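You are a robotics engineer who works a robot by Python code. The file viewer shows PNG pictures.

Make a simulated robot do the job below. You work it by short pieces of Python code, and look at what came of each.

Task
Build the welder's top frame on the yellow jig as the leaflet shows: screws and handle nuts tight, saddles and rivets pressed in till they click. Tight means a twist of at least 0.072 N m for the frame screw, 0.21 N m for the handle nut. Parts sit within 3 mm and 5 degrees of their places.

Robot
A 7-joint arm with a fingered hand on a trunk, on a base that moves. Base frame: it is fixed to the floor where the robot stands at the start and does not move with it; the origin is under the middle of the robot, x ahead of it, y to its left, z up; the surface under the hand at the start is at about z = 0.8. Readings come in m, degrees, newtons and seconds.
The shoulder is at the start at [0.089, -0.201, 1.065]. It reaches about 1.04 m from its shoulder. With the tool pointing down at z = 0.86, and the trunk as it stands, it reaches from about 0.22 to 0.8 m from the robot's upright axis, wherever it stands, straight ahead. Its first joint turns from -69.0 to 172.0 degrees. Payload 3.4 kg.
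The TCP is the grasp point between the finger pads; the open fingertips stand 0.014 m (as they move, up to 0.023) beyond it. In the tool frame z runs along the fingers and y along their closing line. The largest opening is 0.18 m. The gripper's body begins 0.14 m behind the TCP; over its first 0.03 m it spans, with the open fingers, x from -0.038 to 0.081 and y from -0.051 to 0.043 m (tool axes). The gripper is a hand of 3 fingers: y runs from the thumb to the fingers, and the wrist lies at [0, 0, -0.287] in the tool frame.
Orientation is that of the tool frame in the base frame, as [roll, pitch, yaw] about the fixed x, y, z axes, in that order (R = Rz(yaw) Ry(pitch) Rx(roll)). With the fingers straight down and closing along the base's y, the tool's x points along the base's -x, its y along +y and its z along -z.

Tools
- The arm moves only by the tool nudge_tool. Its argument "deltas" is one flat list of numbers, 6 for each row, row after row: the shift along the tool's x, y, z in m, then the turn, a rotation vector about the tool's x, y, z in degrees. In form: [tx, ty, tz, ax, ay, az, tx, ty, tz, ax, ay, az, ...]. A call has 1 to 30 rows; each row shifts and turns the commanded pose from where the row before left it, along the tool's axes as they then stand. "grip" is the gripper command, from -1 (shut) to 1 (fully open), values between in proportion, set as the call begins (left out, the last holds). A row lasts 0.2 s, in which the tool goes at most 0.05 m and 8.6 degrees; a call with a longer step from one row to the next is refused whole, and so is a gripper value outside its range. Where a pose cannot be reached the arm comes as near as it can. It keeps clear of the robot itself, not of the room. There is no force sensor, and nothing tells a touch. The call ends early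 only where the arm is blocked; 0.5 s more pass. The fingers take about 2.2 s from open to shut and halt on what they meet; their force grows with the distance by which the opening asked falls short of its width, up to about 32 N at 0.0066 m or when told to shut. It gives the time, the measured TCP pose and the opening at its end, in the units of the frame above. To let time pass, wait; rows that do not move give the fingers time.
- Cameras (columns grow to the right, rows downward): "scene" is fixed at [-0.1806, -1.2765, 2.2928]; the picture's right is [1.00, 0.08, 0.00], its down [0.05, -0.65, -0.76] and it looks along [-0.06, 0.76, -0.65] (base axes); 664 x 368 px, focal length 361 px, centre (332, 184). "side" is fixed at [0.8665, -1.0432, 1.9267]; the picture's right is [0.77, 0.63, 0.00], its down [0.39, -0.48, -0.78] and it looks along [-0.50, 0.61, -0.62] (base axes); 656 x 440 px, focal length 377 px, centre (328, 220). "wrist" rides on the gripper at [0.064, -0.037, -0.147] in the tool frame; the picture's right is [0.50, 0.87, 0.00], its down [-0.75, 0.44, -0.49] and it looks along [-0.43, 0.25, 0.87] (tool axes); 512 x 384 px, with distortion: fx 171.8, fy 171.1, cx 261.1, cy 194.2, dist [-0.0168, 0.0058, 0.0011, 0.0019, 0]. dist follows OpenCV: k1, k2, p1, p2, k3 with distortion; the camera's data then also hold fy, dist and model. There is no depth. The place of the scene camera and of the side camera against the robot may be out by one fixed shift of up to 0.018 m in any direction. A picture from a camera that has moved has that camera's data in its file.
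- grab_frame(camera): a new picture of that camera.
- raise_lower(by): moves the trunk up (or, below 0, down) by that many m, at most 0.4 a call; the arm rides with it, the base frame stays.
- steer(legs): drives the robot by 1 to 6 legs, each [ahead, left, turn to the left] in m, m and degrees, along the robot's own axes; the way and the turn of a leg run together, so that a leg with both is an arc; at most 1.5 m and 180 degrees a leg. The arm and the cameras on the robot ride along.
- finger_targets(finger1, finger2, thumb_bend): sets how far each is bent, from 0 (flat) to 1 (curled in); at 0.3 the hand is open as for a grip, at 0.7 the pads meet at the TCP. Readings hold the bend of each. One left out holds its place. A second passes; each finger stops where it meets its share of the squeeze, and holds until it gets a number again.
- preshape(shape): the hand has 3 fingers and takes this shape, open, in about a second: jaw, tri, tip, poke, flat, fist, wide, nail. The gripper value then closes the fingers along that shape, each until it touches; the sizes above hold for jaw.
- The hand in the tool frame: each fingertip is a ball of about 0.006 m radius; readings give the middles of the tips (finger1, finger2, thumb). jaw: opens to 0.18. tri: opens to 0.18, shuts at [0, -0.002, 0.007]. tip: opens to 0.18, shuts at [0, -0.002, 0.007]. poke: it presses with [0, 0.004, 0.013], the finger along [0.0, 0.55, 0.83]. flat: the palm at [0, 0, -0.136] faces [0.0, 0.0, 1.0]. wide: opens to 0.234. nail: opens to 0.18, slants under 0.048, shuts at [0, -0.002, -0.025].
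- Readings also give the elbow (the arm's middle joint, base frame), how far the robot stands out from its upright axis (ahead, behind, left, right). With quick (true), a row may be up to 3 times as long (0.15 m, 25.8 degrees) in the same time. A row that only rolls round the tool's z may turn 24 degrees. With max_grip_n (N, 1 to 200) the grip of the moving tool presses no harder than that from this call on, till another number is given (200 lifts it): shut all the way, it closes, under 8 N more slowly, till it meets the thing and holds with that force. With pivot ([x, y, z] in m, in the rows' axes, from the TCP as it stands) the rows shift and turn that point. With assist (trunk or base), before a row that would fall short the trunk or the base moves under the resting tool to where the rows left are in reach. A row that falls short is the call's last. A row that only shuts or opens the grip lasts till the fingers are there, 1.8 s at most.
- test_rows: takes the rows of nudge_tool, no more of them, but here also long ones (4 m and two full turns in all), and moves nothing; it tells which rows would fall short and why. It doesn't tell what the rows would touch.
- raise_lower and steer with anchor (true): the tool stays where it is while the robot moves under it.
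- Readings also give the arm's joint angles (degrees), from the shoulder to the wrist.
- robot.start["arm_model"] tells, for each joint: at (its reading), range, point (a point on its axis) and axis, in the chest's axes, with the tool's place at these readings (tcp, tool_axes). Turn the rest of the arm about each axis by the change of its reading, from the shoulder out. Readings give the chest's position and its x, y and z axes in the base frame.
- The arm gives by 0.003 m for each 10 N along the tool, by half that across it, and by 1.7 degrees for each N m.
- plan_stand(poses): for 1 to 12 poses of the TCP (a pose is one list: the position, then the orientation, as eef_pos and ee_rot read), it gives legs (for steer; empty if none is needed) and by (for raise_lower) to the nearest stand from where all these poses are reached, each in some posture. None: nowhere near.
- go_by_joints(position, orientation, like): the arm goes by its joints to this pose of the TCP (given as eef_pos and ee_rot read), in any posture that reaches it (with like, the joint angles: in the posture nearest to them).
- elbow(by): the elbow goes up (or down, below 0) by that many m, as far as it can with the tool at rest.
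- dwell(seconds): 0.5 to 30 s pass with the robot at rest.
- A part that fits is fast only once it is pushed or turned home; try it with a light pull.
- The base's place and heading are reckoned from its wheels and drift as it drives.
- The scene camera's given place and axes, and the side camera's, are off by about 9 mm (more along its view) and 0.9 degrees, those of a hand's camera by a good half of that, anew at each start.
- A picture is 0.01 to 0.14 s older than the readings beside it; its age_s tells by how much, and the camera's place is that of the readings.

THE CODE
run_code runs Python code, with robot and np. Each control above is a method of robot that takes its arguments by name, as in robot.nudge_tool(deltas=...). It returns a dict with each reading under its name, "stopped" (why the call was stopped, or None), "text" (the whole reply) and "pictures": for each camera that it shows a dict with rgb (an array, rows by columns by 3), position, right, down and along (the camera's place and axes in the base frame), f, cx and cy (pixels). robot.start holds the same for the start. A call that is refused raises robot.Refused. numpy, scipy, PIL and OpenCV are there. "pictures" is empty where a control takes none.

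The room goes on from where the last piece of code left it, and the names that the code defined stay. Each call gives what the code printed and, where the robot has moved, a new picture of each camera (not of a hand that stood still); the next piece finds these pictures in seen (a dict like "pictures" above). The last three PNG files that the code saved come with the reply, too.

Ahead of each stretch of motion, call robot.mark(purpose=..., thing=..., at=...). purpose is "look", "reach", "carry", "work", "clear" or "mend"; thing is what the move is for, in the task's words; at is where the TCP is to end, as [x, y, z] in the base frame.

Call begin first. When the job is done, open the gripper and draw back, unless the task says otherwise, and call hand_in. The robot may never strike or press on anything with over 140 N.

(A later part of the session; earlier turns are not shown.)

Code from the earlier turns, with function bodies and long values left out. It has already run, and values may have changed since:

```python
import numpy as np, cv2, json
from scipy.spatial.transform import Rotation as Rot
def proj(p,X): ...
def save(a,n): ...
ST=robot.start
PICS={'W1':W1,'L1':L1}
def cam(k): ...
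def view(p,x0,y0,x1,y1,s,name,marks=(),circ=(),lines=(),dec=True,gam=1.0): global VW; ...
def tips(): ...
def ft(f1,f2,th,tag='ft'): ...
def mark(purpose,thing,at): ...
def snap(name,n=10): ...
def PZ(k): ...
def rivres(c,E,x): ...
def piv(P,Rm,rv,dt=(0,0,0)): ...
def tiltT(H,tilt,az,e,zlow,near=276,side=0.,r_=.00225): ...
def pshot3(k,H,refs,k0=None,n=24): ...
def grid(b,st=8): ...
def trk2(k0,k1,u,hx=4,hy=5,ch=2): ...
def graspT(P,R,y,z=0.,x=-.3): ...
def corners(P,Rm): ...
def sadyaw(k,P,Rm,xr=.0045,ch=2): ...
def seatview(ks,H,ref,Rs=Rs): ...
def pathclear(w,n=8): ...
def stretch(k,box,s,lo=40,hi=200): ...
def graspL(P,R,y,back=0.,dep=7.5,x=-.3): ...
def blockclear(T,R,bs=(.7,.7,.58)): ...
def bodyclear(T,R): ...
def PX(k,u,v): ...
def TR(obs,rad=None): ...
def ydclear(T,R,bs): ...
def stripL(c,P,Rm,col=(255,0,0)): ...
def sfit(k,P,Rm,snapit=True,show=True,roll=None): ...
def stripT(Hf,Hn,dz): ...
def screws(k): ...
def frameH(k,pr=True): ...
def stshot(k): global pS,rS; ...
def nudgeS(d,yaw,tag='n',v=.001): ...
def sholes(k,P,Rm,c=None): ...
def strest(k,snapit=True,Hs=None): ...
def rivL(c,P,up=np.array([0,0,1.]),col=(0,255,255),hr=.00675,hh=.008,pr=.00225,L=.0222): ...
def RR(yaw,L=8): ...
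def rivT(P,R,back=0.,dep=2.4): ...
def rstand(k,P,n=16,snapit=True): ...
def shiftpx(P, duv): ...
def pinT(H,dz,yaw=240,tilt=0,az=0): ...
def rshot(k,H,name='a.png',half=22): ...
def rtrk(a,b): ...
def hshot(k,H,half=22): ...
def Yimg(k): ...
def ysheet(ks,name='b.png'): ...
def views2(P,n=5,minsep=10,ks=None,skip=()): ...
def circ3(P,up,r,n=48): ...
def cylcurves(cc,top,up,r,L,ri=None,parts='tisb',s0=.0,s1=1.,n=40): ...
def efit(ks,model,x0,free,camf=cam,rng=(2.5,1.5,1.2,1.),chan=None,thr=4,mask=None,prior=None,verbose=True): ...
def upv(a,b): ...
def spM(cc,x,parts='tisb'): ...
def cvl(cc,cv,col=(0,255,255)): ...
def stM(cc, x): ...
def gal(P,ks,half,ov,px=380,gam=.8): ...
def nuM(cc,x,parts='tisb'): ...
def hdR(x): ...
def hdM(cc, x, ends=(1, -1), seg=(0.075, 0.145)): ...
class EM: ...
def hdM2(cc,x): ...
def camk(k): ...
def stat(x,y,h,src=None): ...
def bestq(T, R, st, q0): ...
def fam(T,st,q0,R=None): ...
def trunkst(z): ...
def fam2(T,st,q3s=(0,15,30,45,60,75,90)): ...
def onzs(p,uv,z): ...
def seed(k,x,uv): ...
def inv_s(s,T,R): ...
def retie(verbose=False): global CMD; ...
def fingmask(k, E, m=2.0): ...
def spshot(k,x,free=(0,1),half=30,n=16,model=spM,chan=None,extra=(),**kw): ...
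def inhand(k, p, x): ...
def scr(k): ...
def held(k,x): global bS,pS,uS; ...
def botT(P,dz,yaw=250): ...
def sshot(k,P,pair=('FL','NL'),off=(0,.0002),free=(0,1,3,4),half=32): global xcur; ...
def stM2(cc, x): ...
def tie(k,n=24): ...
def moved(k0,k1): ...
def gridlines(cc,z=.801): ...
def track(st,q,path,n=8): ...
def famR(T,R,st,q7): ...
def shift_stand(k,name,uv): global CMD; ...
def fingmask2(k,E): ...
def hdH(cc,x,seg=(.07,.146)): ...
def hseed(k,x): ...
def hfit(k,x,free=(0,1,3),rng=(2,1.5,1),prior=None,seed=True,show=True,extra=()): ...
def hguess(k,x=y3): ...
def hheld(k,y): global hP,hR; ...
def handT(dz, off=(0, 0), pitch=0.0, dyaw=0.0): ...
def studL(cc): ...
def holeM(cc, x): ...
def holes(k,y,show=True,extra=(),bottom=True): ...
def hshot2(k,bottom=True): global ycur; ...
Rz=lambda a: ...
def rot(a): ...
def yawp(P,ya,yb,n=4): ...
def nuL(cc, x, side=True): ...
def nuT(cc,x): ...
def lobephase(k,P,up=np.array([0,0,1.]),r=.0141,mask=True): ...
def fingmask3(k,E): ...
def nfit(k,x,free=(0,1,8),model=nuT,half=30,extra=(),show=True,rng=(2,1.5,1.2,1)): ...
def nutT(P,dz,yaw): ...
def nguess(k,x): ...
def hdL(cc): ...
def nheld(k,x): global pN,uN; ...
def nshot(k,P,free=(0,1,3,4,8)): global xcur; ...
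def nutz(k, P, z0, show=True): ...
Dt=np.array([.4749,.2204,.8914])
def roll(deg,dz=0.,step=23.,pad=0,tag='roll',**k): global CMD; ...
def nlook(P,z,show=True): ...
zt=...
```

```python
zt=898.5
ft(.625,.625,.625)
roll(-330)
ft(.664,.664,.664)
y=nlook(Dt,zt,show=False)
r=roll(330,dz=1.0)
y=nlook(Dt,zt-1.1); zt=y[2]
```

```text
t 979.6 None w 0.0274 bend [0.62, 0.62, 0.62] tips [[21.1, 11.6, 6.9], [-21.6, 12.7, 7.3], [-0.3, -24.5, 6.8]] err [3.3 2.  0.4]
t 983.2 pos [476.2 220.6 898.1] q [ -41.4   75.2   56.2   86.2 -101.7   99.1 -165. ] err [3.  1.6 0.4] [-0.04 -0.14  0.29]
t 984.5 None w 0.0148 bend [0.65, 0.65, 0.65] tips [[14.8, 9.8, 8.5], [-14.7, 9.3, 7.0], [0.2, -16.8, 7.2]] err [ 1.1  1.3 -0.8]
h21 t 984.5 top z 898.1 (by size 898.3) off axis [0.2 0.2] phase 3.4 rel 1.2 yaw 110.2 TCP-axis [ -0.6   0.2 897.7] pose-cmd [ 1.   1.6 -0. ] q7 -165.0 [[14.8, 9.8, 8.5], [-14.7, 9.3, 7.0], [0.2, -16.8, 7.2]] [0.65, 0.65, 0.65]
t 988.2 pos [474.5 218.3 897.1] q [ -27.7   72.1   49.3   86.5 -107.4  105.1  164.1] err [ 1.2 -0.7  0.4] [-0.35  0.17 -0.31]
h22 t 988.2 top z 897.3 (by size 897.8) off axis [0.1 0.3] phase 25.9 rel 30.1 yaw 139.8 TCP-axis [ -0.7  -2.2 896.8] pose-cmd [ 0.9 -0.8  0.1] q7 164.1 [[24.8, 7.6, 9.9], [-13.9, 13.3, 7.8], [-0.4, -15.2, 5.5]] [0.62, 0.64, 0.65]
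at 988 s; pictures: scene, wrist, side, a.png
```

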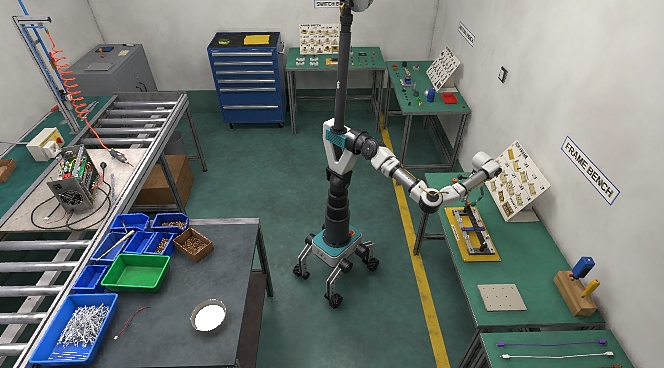

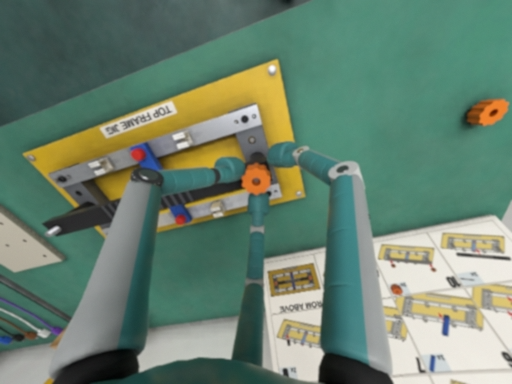

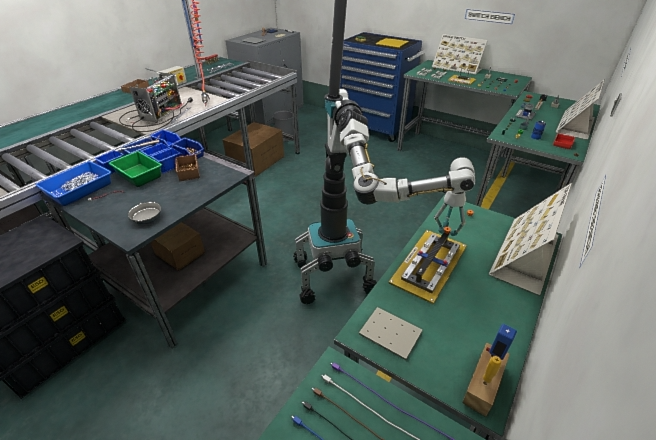

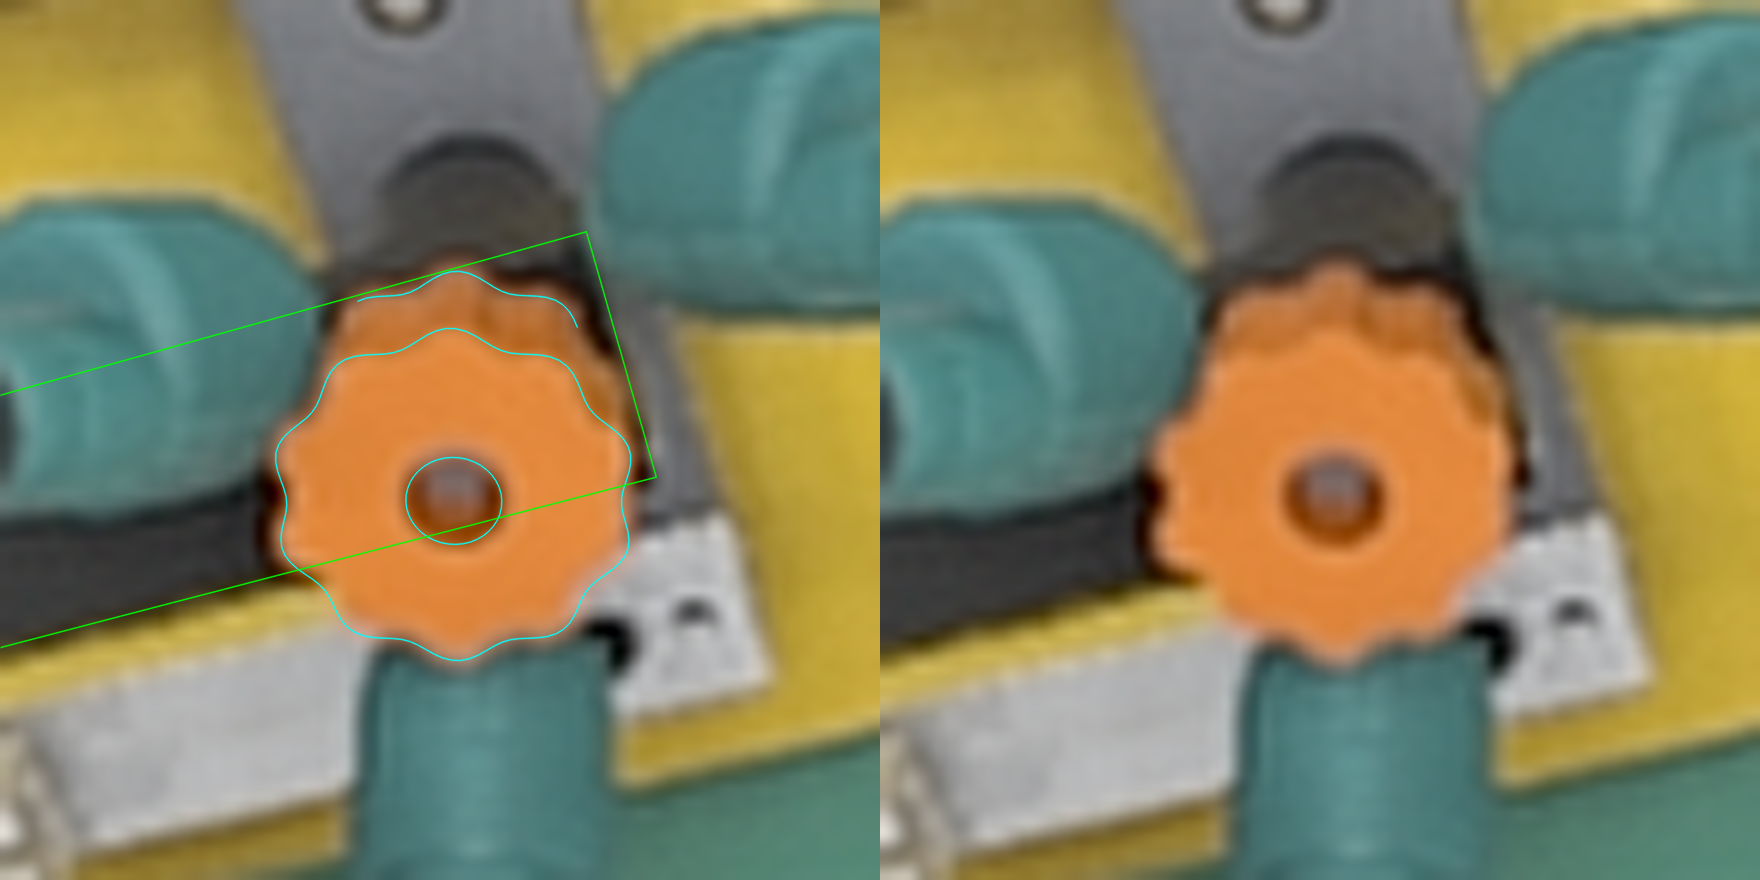

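```python
import time
snap('i0',16); print(ST['time'],tips(),ST['bend'],ST['gripper_width'])
def fl(k):
    cc=cam(k); T,R=PZ(k); out=[]
    for p in PICS[k]['fingertips'] if 'fingertips' in PICS[k] else ST['fingertips']:
        out.append((proj(cc,T+R@np.array(p)),(255,0,0)))
    return out
print(PICS['i0'].keys())
box=(205,130,315,230)
save(np.hstack([view(PICS['h20'],*box,8.5,None,gam=.7),view(PICS['i0'],*box,8.5,None,gam=.7,marks=fl('i0'))]),'a.png')
```

```text
988.2 [[24.8, 7.6, 9.9], [-13.9, 13.3, 7.8], [-0.4, -15.2, 5.5]] [0.62, 0.64, 0.65] 0.0185
dict_keys(['position', 'right', 'down', 'along', 'f', 'cx', 'cy', 'fy', 'dist', 'model', 'age_s', 'rgb', 'f32', 'sd', 'st', 'pose', 'cmd', 'rd'])
at 988 s; pictures: a.png
```

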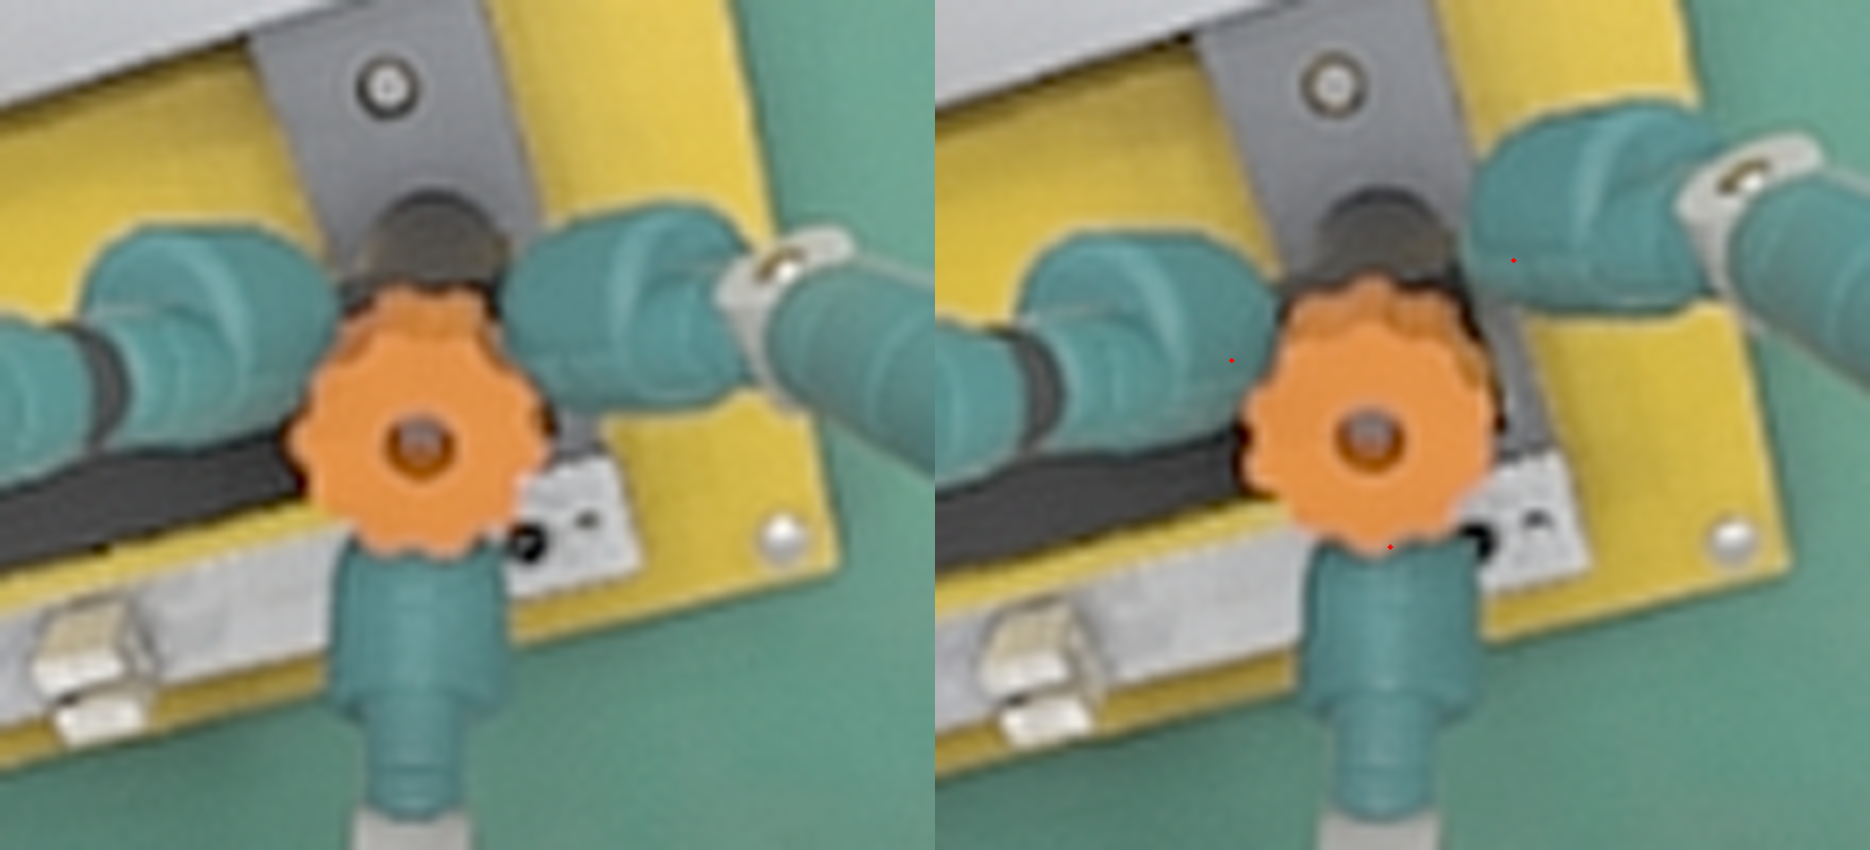

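```python
cc=cam('i0'); T,R=PZ('i0')
print(np.round(T*1e3,1)); 
for p in ST['fingertips']: print(np.round((T+R@np.array(p)-np.r_[Dt[:2],0])*1e3,1))
print(ST['text'])
```

```text
[474. 218. 897.]
[-14.9  19.4 887.1]
[ 18.3  -1.3 889.2]
[-10.4 -14.3 891.6]
time: 988.2
eef_pos: [0.475, 0.216, 0.8968]
ee_rot: [-179.6, 0.1, 139.2]
gripper_width: 0.0185
shape: fingers
bend: [0.62, 0.64, 0.65]
fingertips: [[0.0248, 0.0076, 0.0099], [-0.0139, 0.0133, 0.0078], [-0.0004, -0.0152, 0.0055]]
joint angles: [-27.7, 72.1, 49.3, 86.5, -107.4, 105.1, 164.1]
elbow: [0.2001, 0.0001, 1.1108]
joints allow a turn about the tool's z of: [10.0, -330.0]
trunk travel left (down, up): [-0.309, 0.233]
robot x, y, heading: [-0.2522, 0.3578, 50.9]
stands out: [0.396, 0.281, 0.266, 0.766]
chest position: [-0.2318, 0.3673, 1.2008]
chest axes: [[0.6275, 0.7757, -0.0665], [-0.7771, 0.6293, 0.0082], [0.0483, 0.0465, 0.9977]]
at 988 s; pictures: none, as the robot has not moved
```

```python
ft(.612,.612,.612); print(ST['joint angles'])
y=nlook(Dt,897.3,show=False)
roll(-120,dz=-3.0)
y=nlook(Dt,897.3)
```

```text
t 989.3 None w 0.0317 bend [0.61, 0.61, 0.61] tips [[23.4, 13.2, 6.6], [-23.1, 14.1, 7.0], [-0.9, -27.0, 7.3]] err [ 2.1  2.1 -0.3]
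[-27.6, 72.2, 49.1, 86.3, -107.0, 104.8, 163.9]
h23 t 989.3 top z 897.3 (by size 898.1) off axis [0.1 0.3] phase 24.7 rel 28.7 yaw 140.0 TCP-axis [ -0.1   0.9 897.4] pose-cmd [1.6 2.3 0.7] q7 163.9 [[23.4, 13.2, 6.6], [-23.1, 14.1, 7.0], [-0.9, -27.0, 7.3]] [0.61, 0.61, 0.61]
t 991.3 pos [474.5 221.3 901.2] q [ -34.1   73.8   52.6   86.1 -104.1  102.2   44.4] err [1.3 2.3 1.5] [ 0.23  0.06 -0.01]
h24 t 991.3 top z 899.2 (by size 897.4) off axis [-0.8 -0.2] phase 25.2 rel 17.2 yaw 260.0 TCP-axis [ -0.1   0.4 900.6] pose-cmd [1.6 1.8 1. ] q7 44.4 [[23.4, 13.2, 6.6], [-23.1, 14.1, 7.0], [-0.9, -27.0, 7.3]] [0.61, 0.61, 0.61]
at 991 s; pictures: scene, wrist, side, a.png
```

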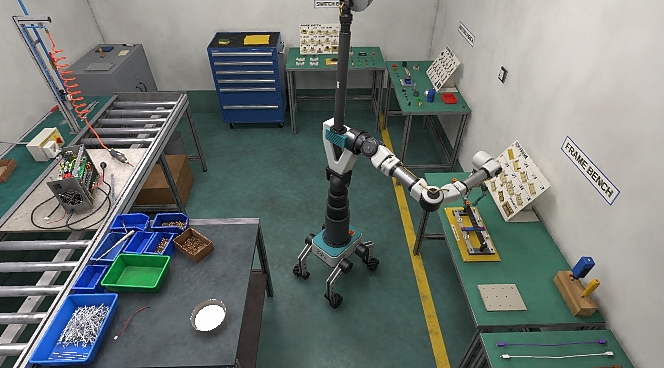

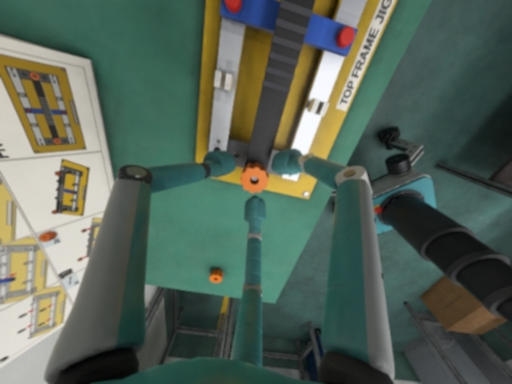

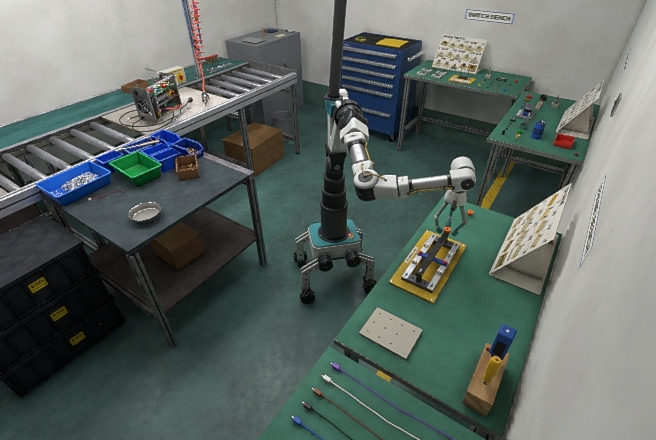

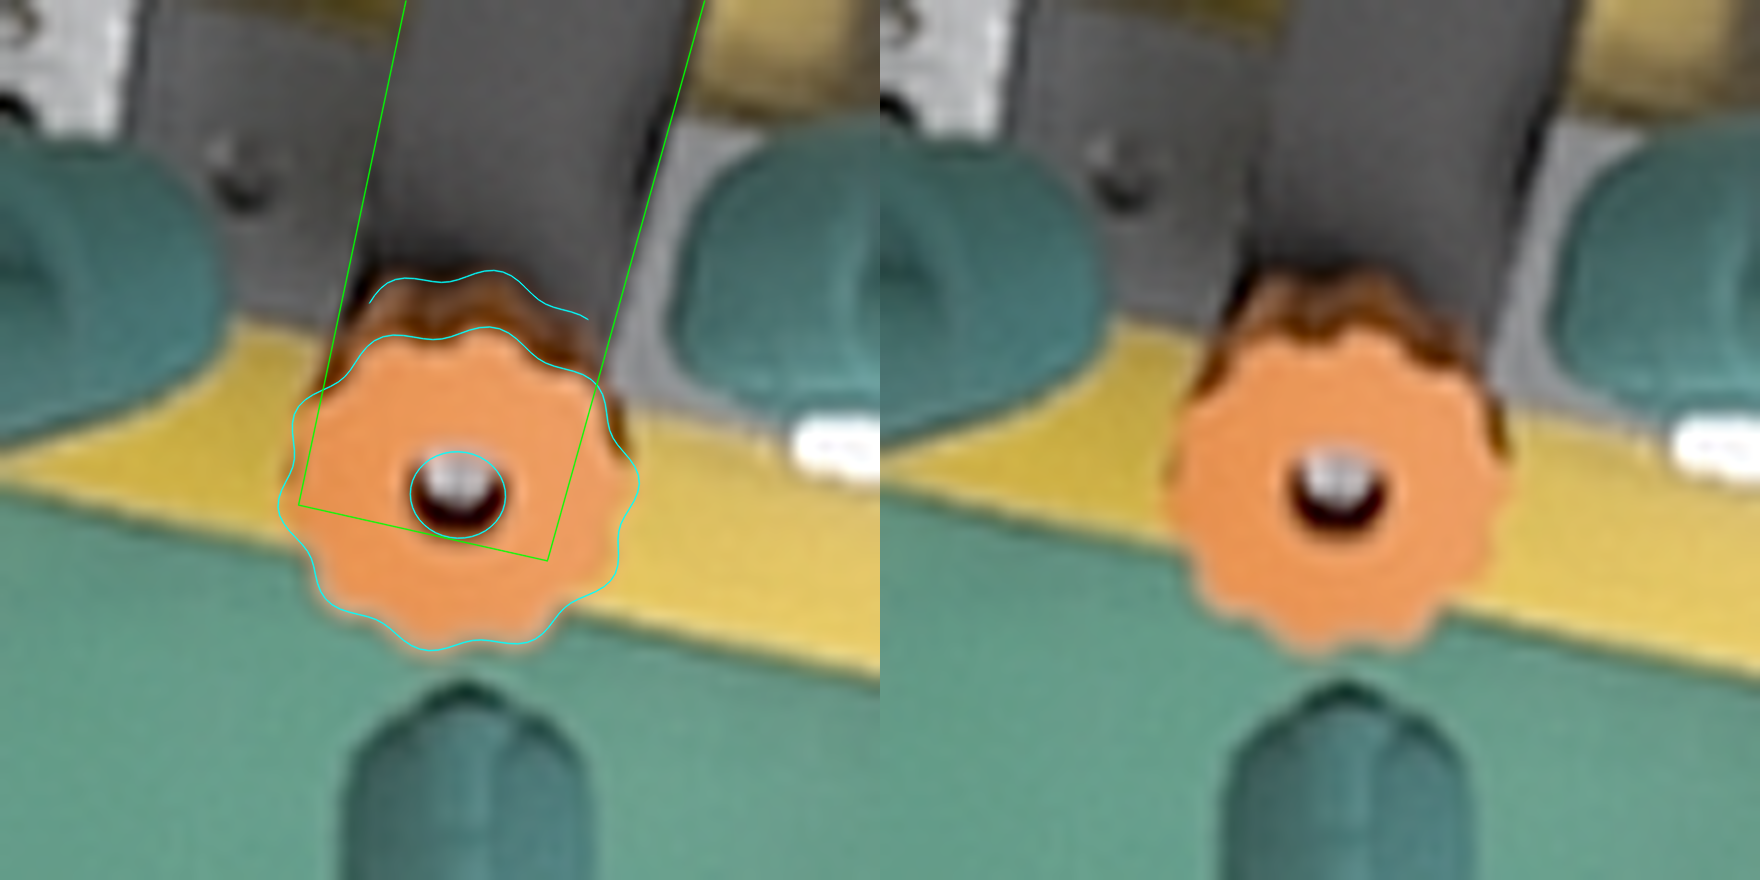

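```python
ft(.668,.668,.668); print(ST['joint angles'])
y=nlook(Dt,897.8,show=False)
roll(25,step=12.5)
y=nlook(Dt,897.8)
```

```text
t 992.4 None w 0.0148 bend [0.65, 0.65, 0.66] tips [[16.0, 8.0, 8.1], [-14.9, 9.6, 8.2], [0.4, -16.8, 7.2]] err [1.2 2.1 1.6]
[-34.1, 73.8, 52.6, 86.1, -104.1, 102.2, 44.5]
h25 t 992.4 top z 900.1 (by size 897.6) off axis [-1.  -0.2] phase 26.7 rel 18.8 yaw 259.9 TCP-axis [ -0.2   0.2 900.8] pose-cmd [1.5 1.6 1.2] q7 44.5 [[16.0, 8.0, 8.1], [-14.9, 9.6, 8.2], [0.4, -16.8, 7.2]] [0.65, 0.65, 0.66]
t 993.4 pos [473.7 221.9 900.6] q [ -34.8   73.8   53.4   86.4 -104.   102.2   69.1] err [0.5 2.9 0.9] [ 0.24 -0.04  0.49]
h26 t 993.4 top z 899.9 (by size 897.0) off axis [ 0.1 -0. ] phase 17.6 rel 34.2 yaw 235.4 TCP-axis [ -0.7   0.2 900.3] pose-cmd [0.9 1.6 0.6] q7 69.1 [[13.7, 8.8, 7.6], [-16.7, 9.4, 8.3], [-0.9, -17.7, 8.3]] [0.65, 0.64, 0.66]
at 993 s; pictures: scene, wrist, side, a.png
```

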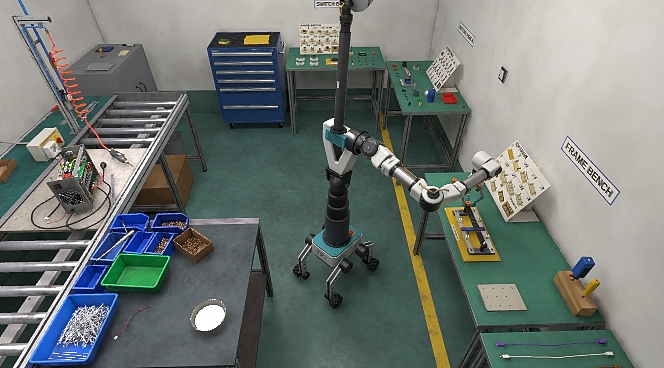

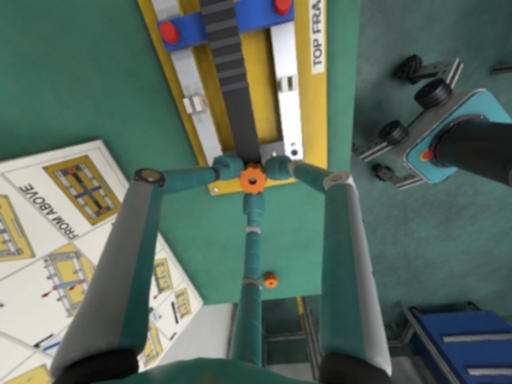

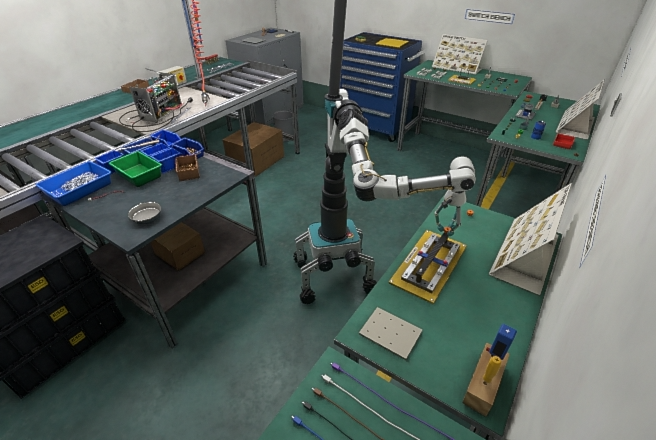

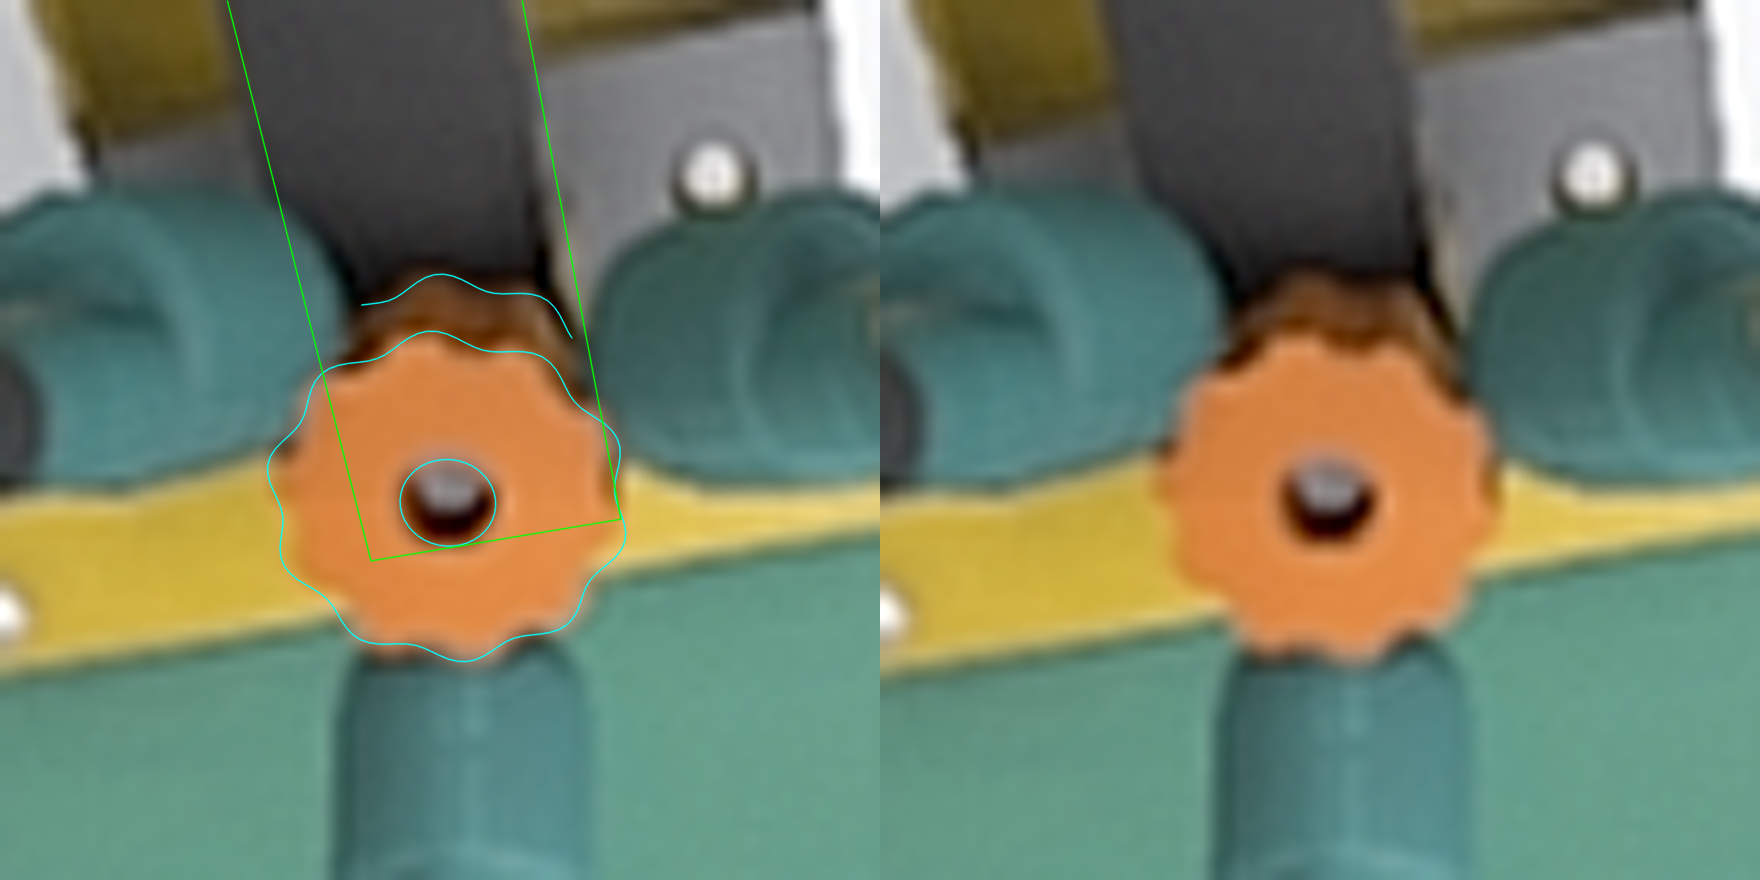

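```python
ft(.68,.68,.68); print(ST['joint angles'])
y=nlook(Dt,897.8,show=False)
roll(25,step=8.5)
y=nlook(Dt,897.8)
for k in ['h23','h24','h25','h26','h27','h28']:
    T,R=PZ(k); print(k,np.round(np.degrees(Rot.from_matrix(R@PICS[k]['cmd'][1].T).as_rotvec()),2),np.round((T-PICS[k]['cmd'][0])*1e3,2))
```

```text
t 994.5 None w 0.0121 bend [0.63, 0.66, 0.69] tips [[22.2, 3.4, 11.3], [-12.2, 6.3, 10.2], [0.5, -12.9, 9.6]] err [5.6 4.4 2.6]
[-34.6, 74.1, 53.5, 86.3, -104.0, 102.0, 69.6]
h27 t 994.5 top z 898.9 (by size 897.0) off axis [-1.1  0.2] phase 8.7 rel 25.7 yaw 235.1 TCP-axis [  4.5   2.4 902.3] pose-cmd [6.1 3.8 2.7] q7 69.6 [[22.2, 3.4, 11.3], [-12.2, 6.3, 10.2], [0.5, -12.9, 9.6]] [0.63, 0.66, 0.69]
t 995.7 pos [473.8 220.7 900.4] q [ -32.8   73.3   52.4   86.8 -105.   103.2   94.4] err [0.5 1.8 0.7] [ 0.07 -0.09  0.19]
h28 t 995.7 top z 898.6 (by size 895.0) off axis [-0.9  0.7] phase 5.8 rel 11.7 yaw 210.1 TCP-axis [ -1.2  -0.1 900.4] pose-cmd [0.4 1.4 0.8] q7 94.4 [[15.7, -2.7, 8.9], [-19.2, 3.1, 6.5], [-0.4, -16.5, 5.7]] [0.67, 0.65, 0.64]
h23 [-0.05  0.1  -0.05] [1.54 2.29 0.74]
h24 [ 0.23  0.05 -0.03] [1.59 1.79 0.94]
h25 [ 0.18  0.08 -0.12] [1.5  1.61 1.14]
h26 [ 0.15 -0.05  0.4 ] [0.93 1.57 0.6 ]
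h27 [ 0.36 -0.5   0.07] [6.16 3.78 2.64]
h28 [ 0.1  -0.11  0.11] [0.35 1.37 0.78]
at 996 s; pictures: scene, wrist, side, a.png
```

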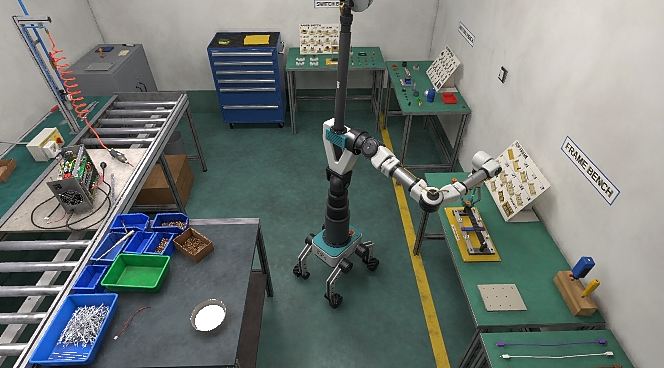

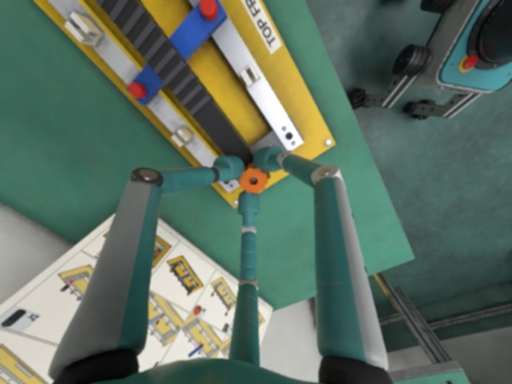

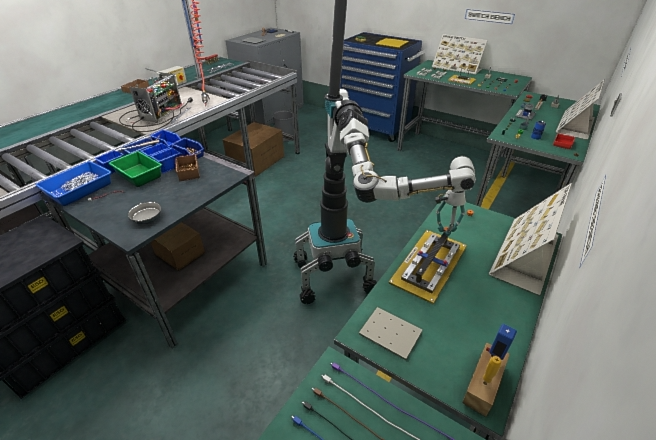

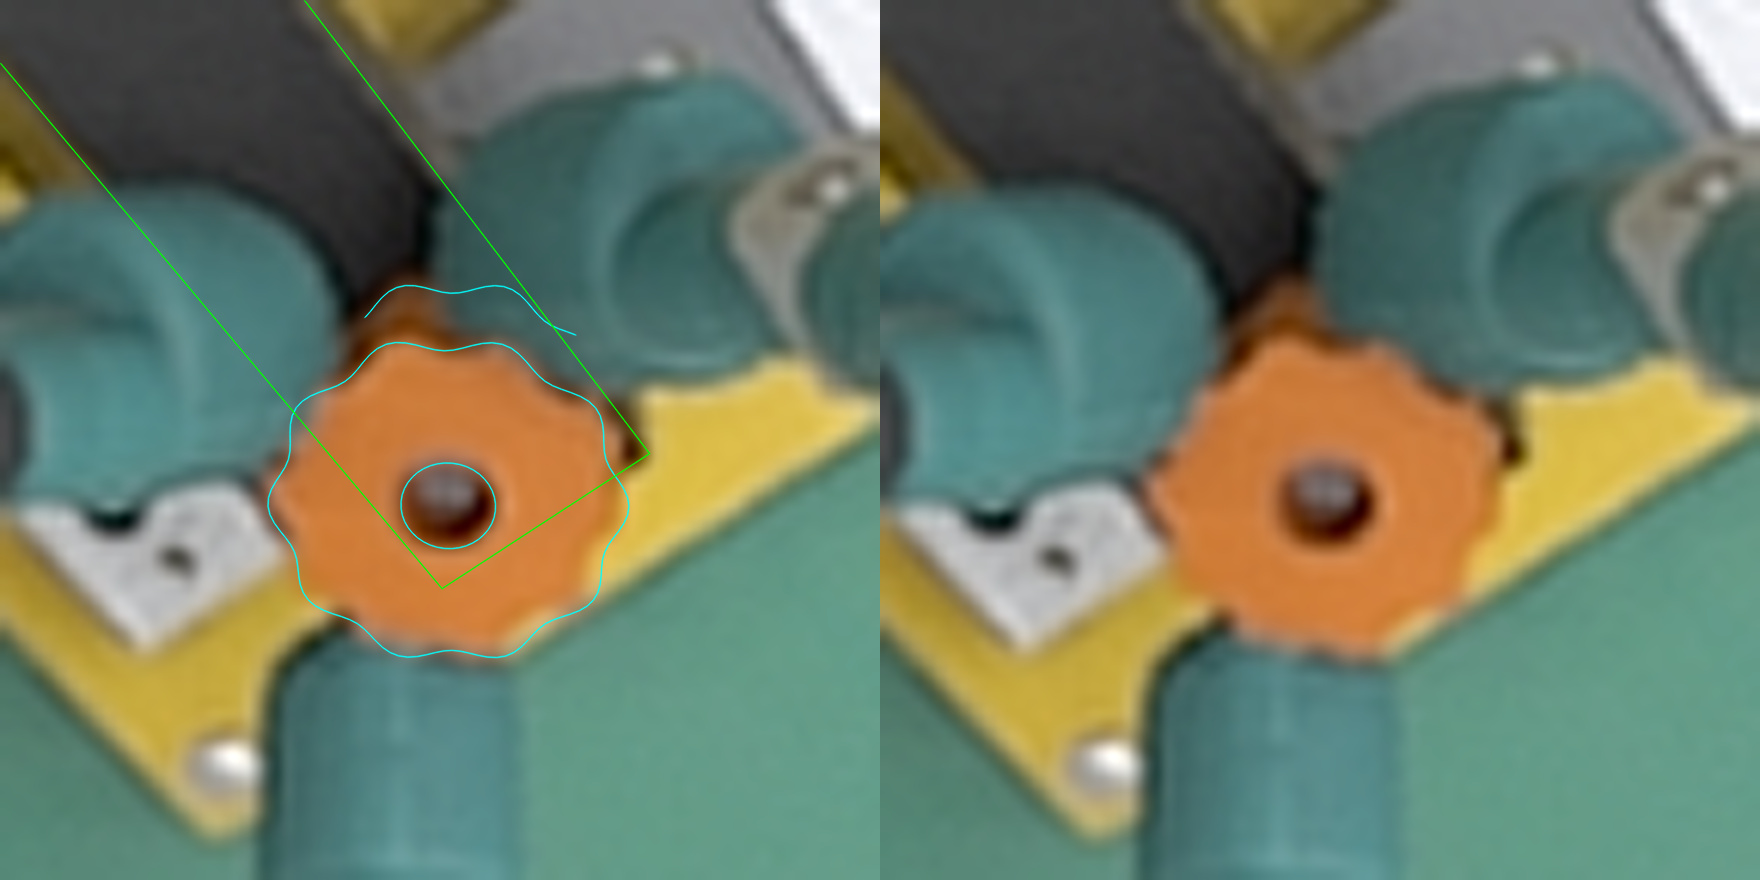

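```python
box=(125,125,365,245)
ims=[view(PICS[k],*box,3.8,None,gam=.8) for k in ['h25','h26','h27','h28']]
save(np.vstack([np.hstack(ims[:2]),np.hstack(ims[2:])]),'a.png')
box=(215,145,295,215)
ims=[view(PICS[k],*box,8,None,gam=.8) for k in ['h25','h26','h27','h28','h22','h21']]
save(np.vstack([np.hstack(ims[:3]),np.hstack(ims[3:])]),'b.png')
for k in ['h%d'%i for i in range(8,29)]:
    if k in PICS:
        T,R=PZ(k); s=PICS[k]['st']; print(k,np.round(np.degrees(Rot.from_matrix(R@PICS[k]['cmd'][1].T).as_rotvec()),2),np.round(R.T@(T-PICS[k]['cmd'][0])*1e3,2),s['joint angles'],s['bend'])
```

```text
Traceback (most recent call last):
  File "code643", line 9, in <module>
    T,R=PZ(k); s=PICS[k]['st']; print(k,np.round(np.degrees(Rot.from_matrix(R@PICS[k]['cmd'][1].T).as_rotvec()),2),np.round(R.T@(T-PICS[k]['cmd'][0])*1e3,2),s['joint angles'],s['bend'])
                                                                                                                                                             ~^^^^^^^^^^^^^^^^
KeyError: 'joint angles'
at 996 s; pictures: a.png, b.png
```

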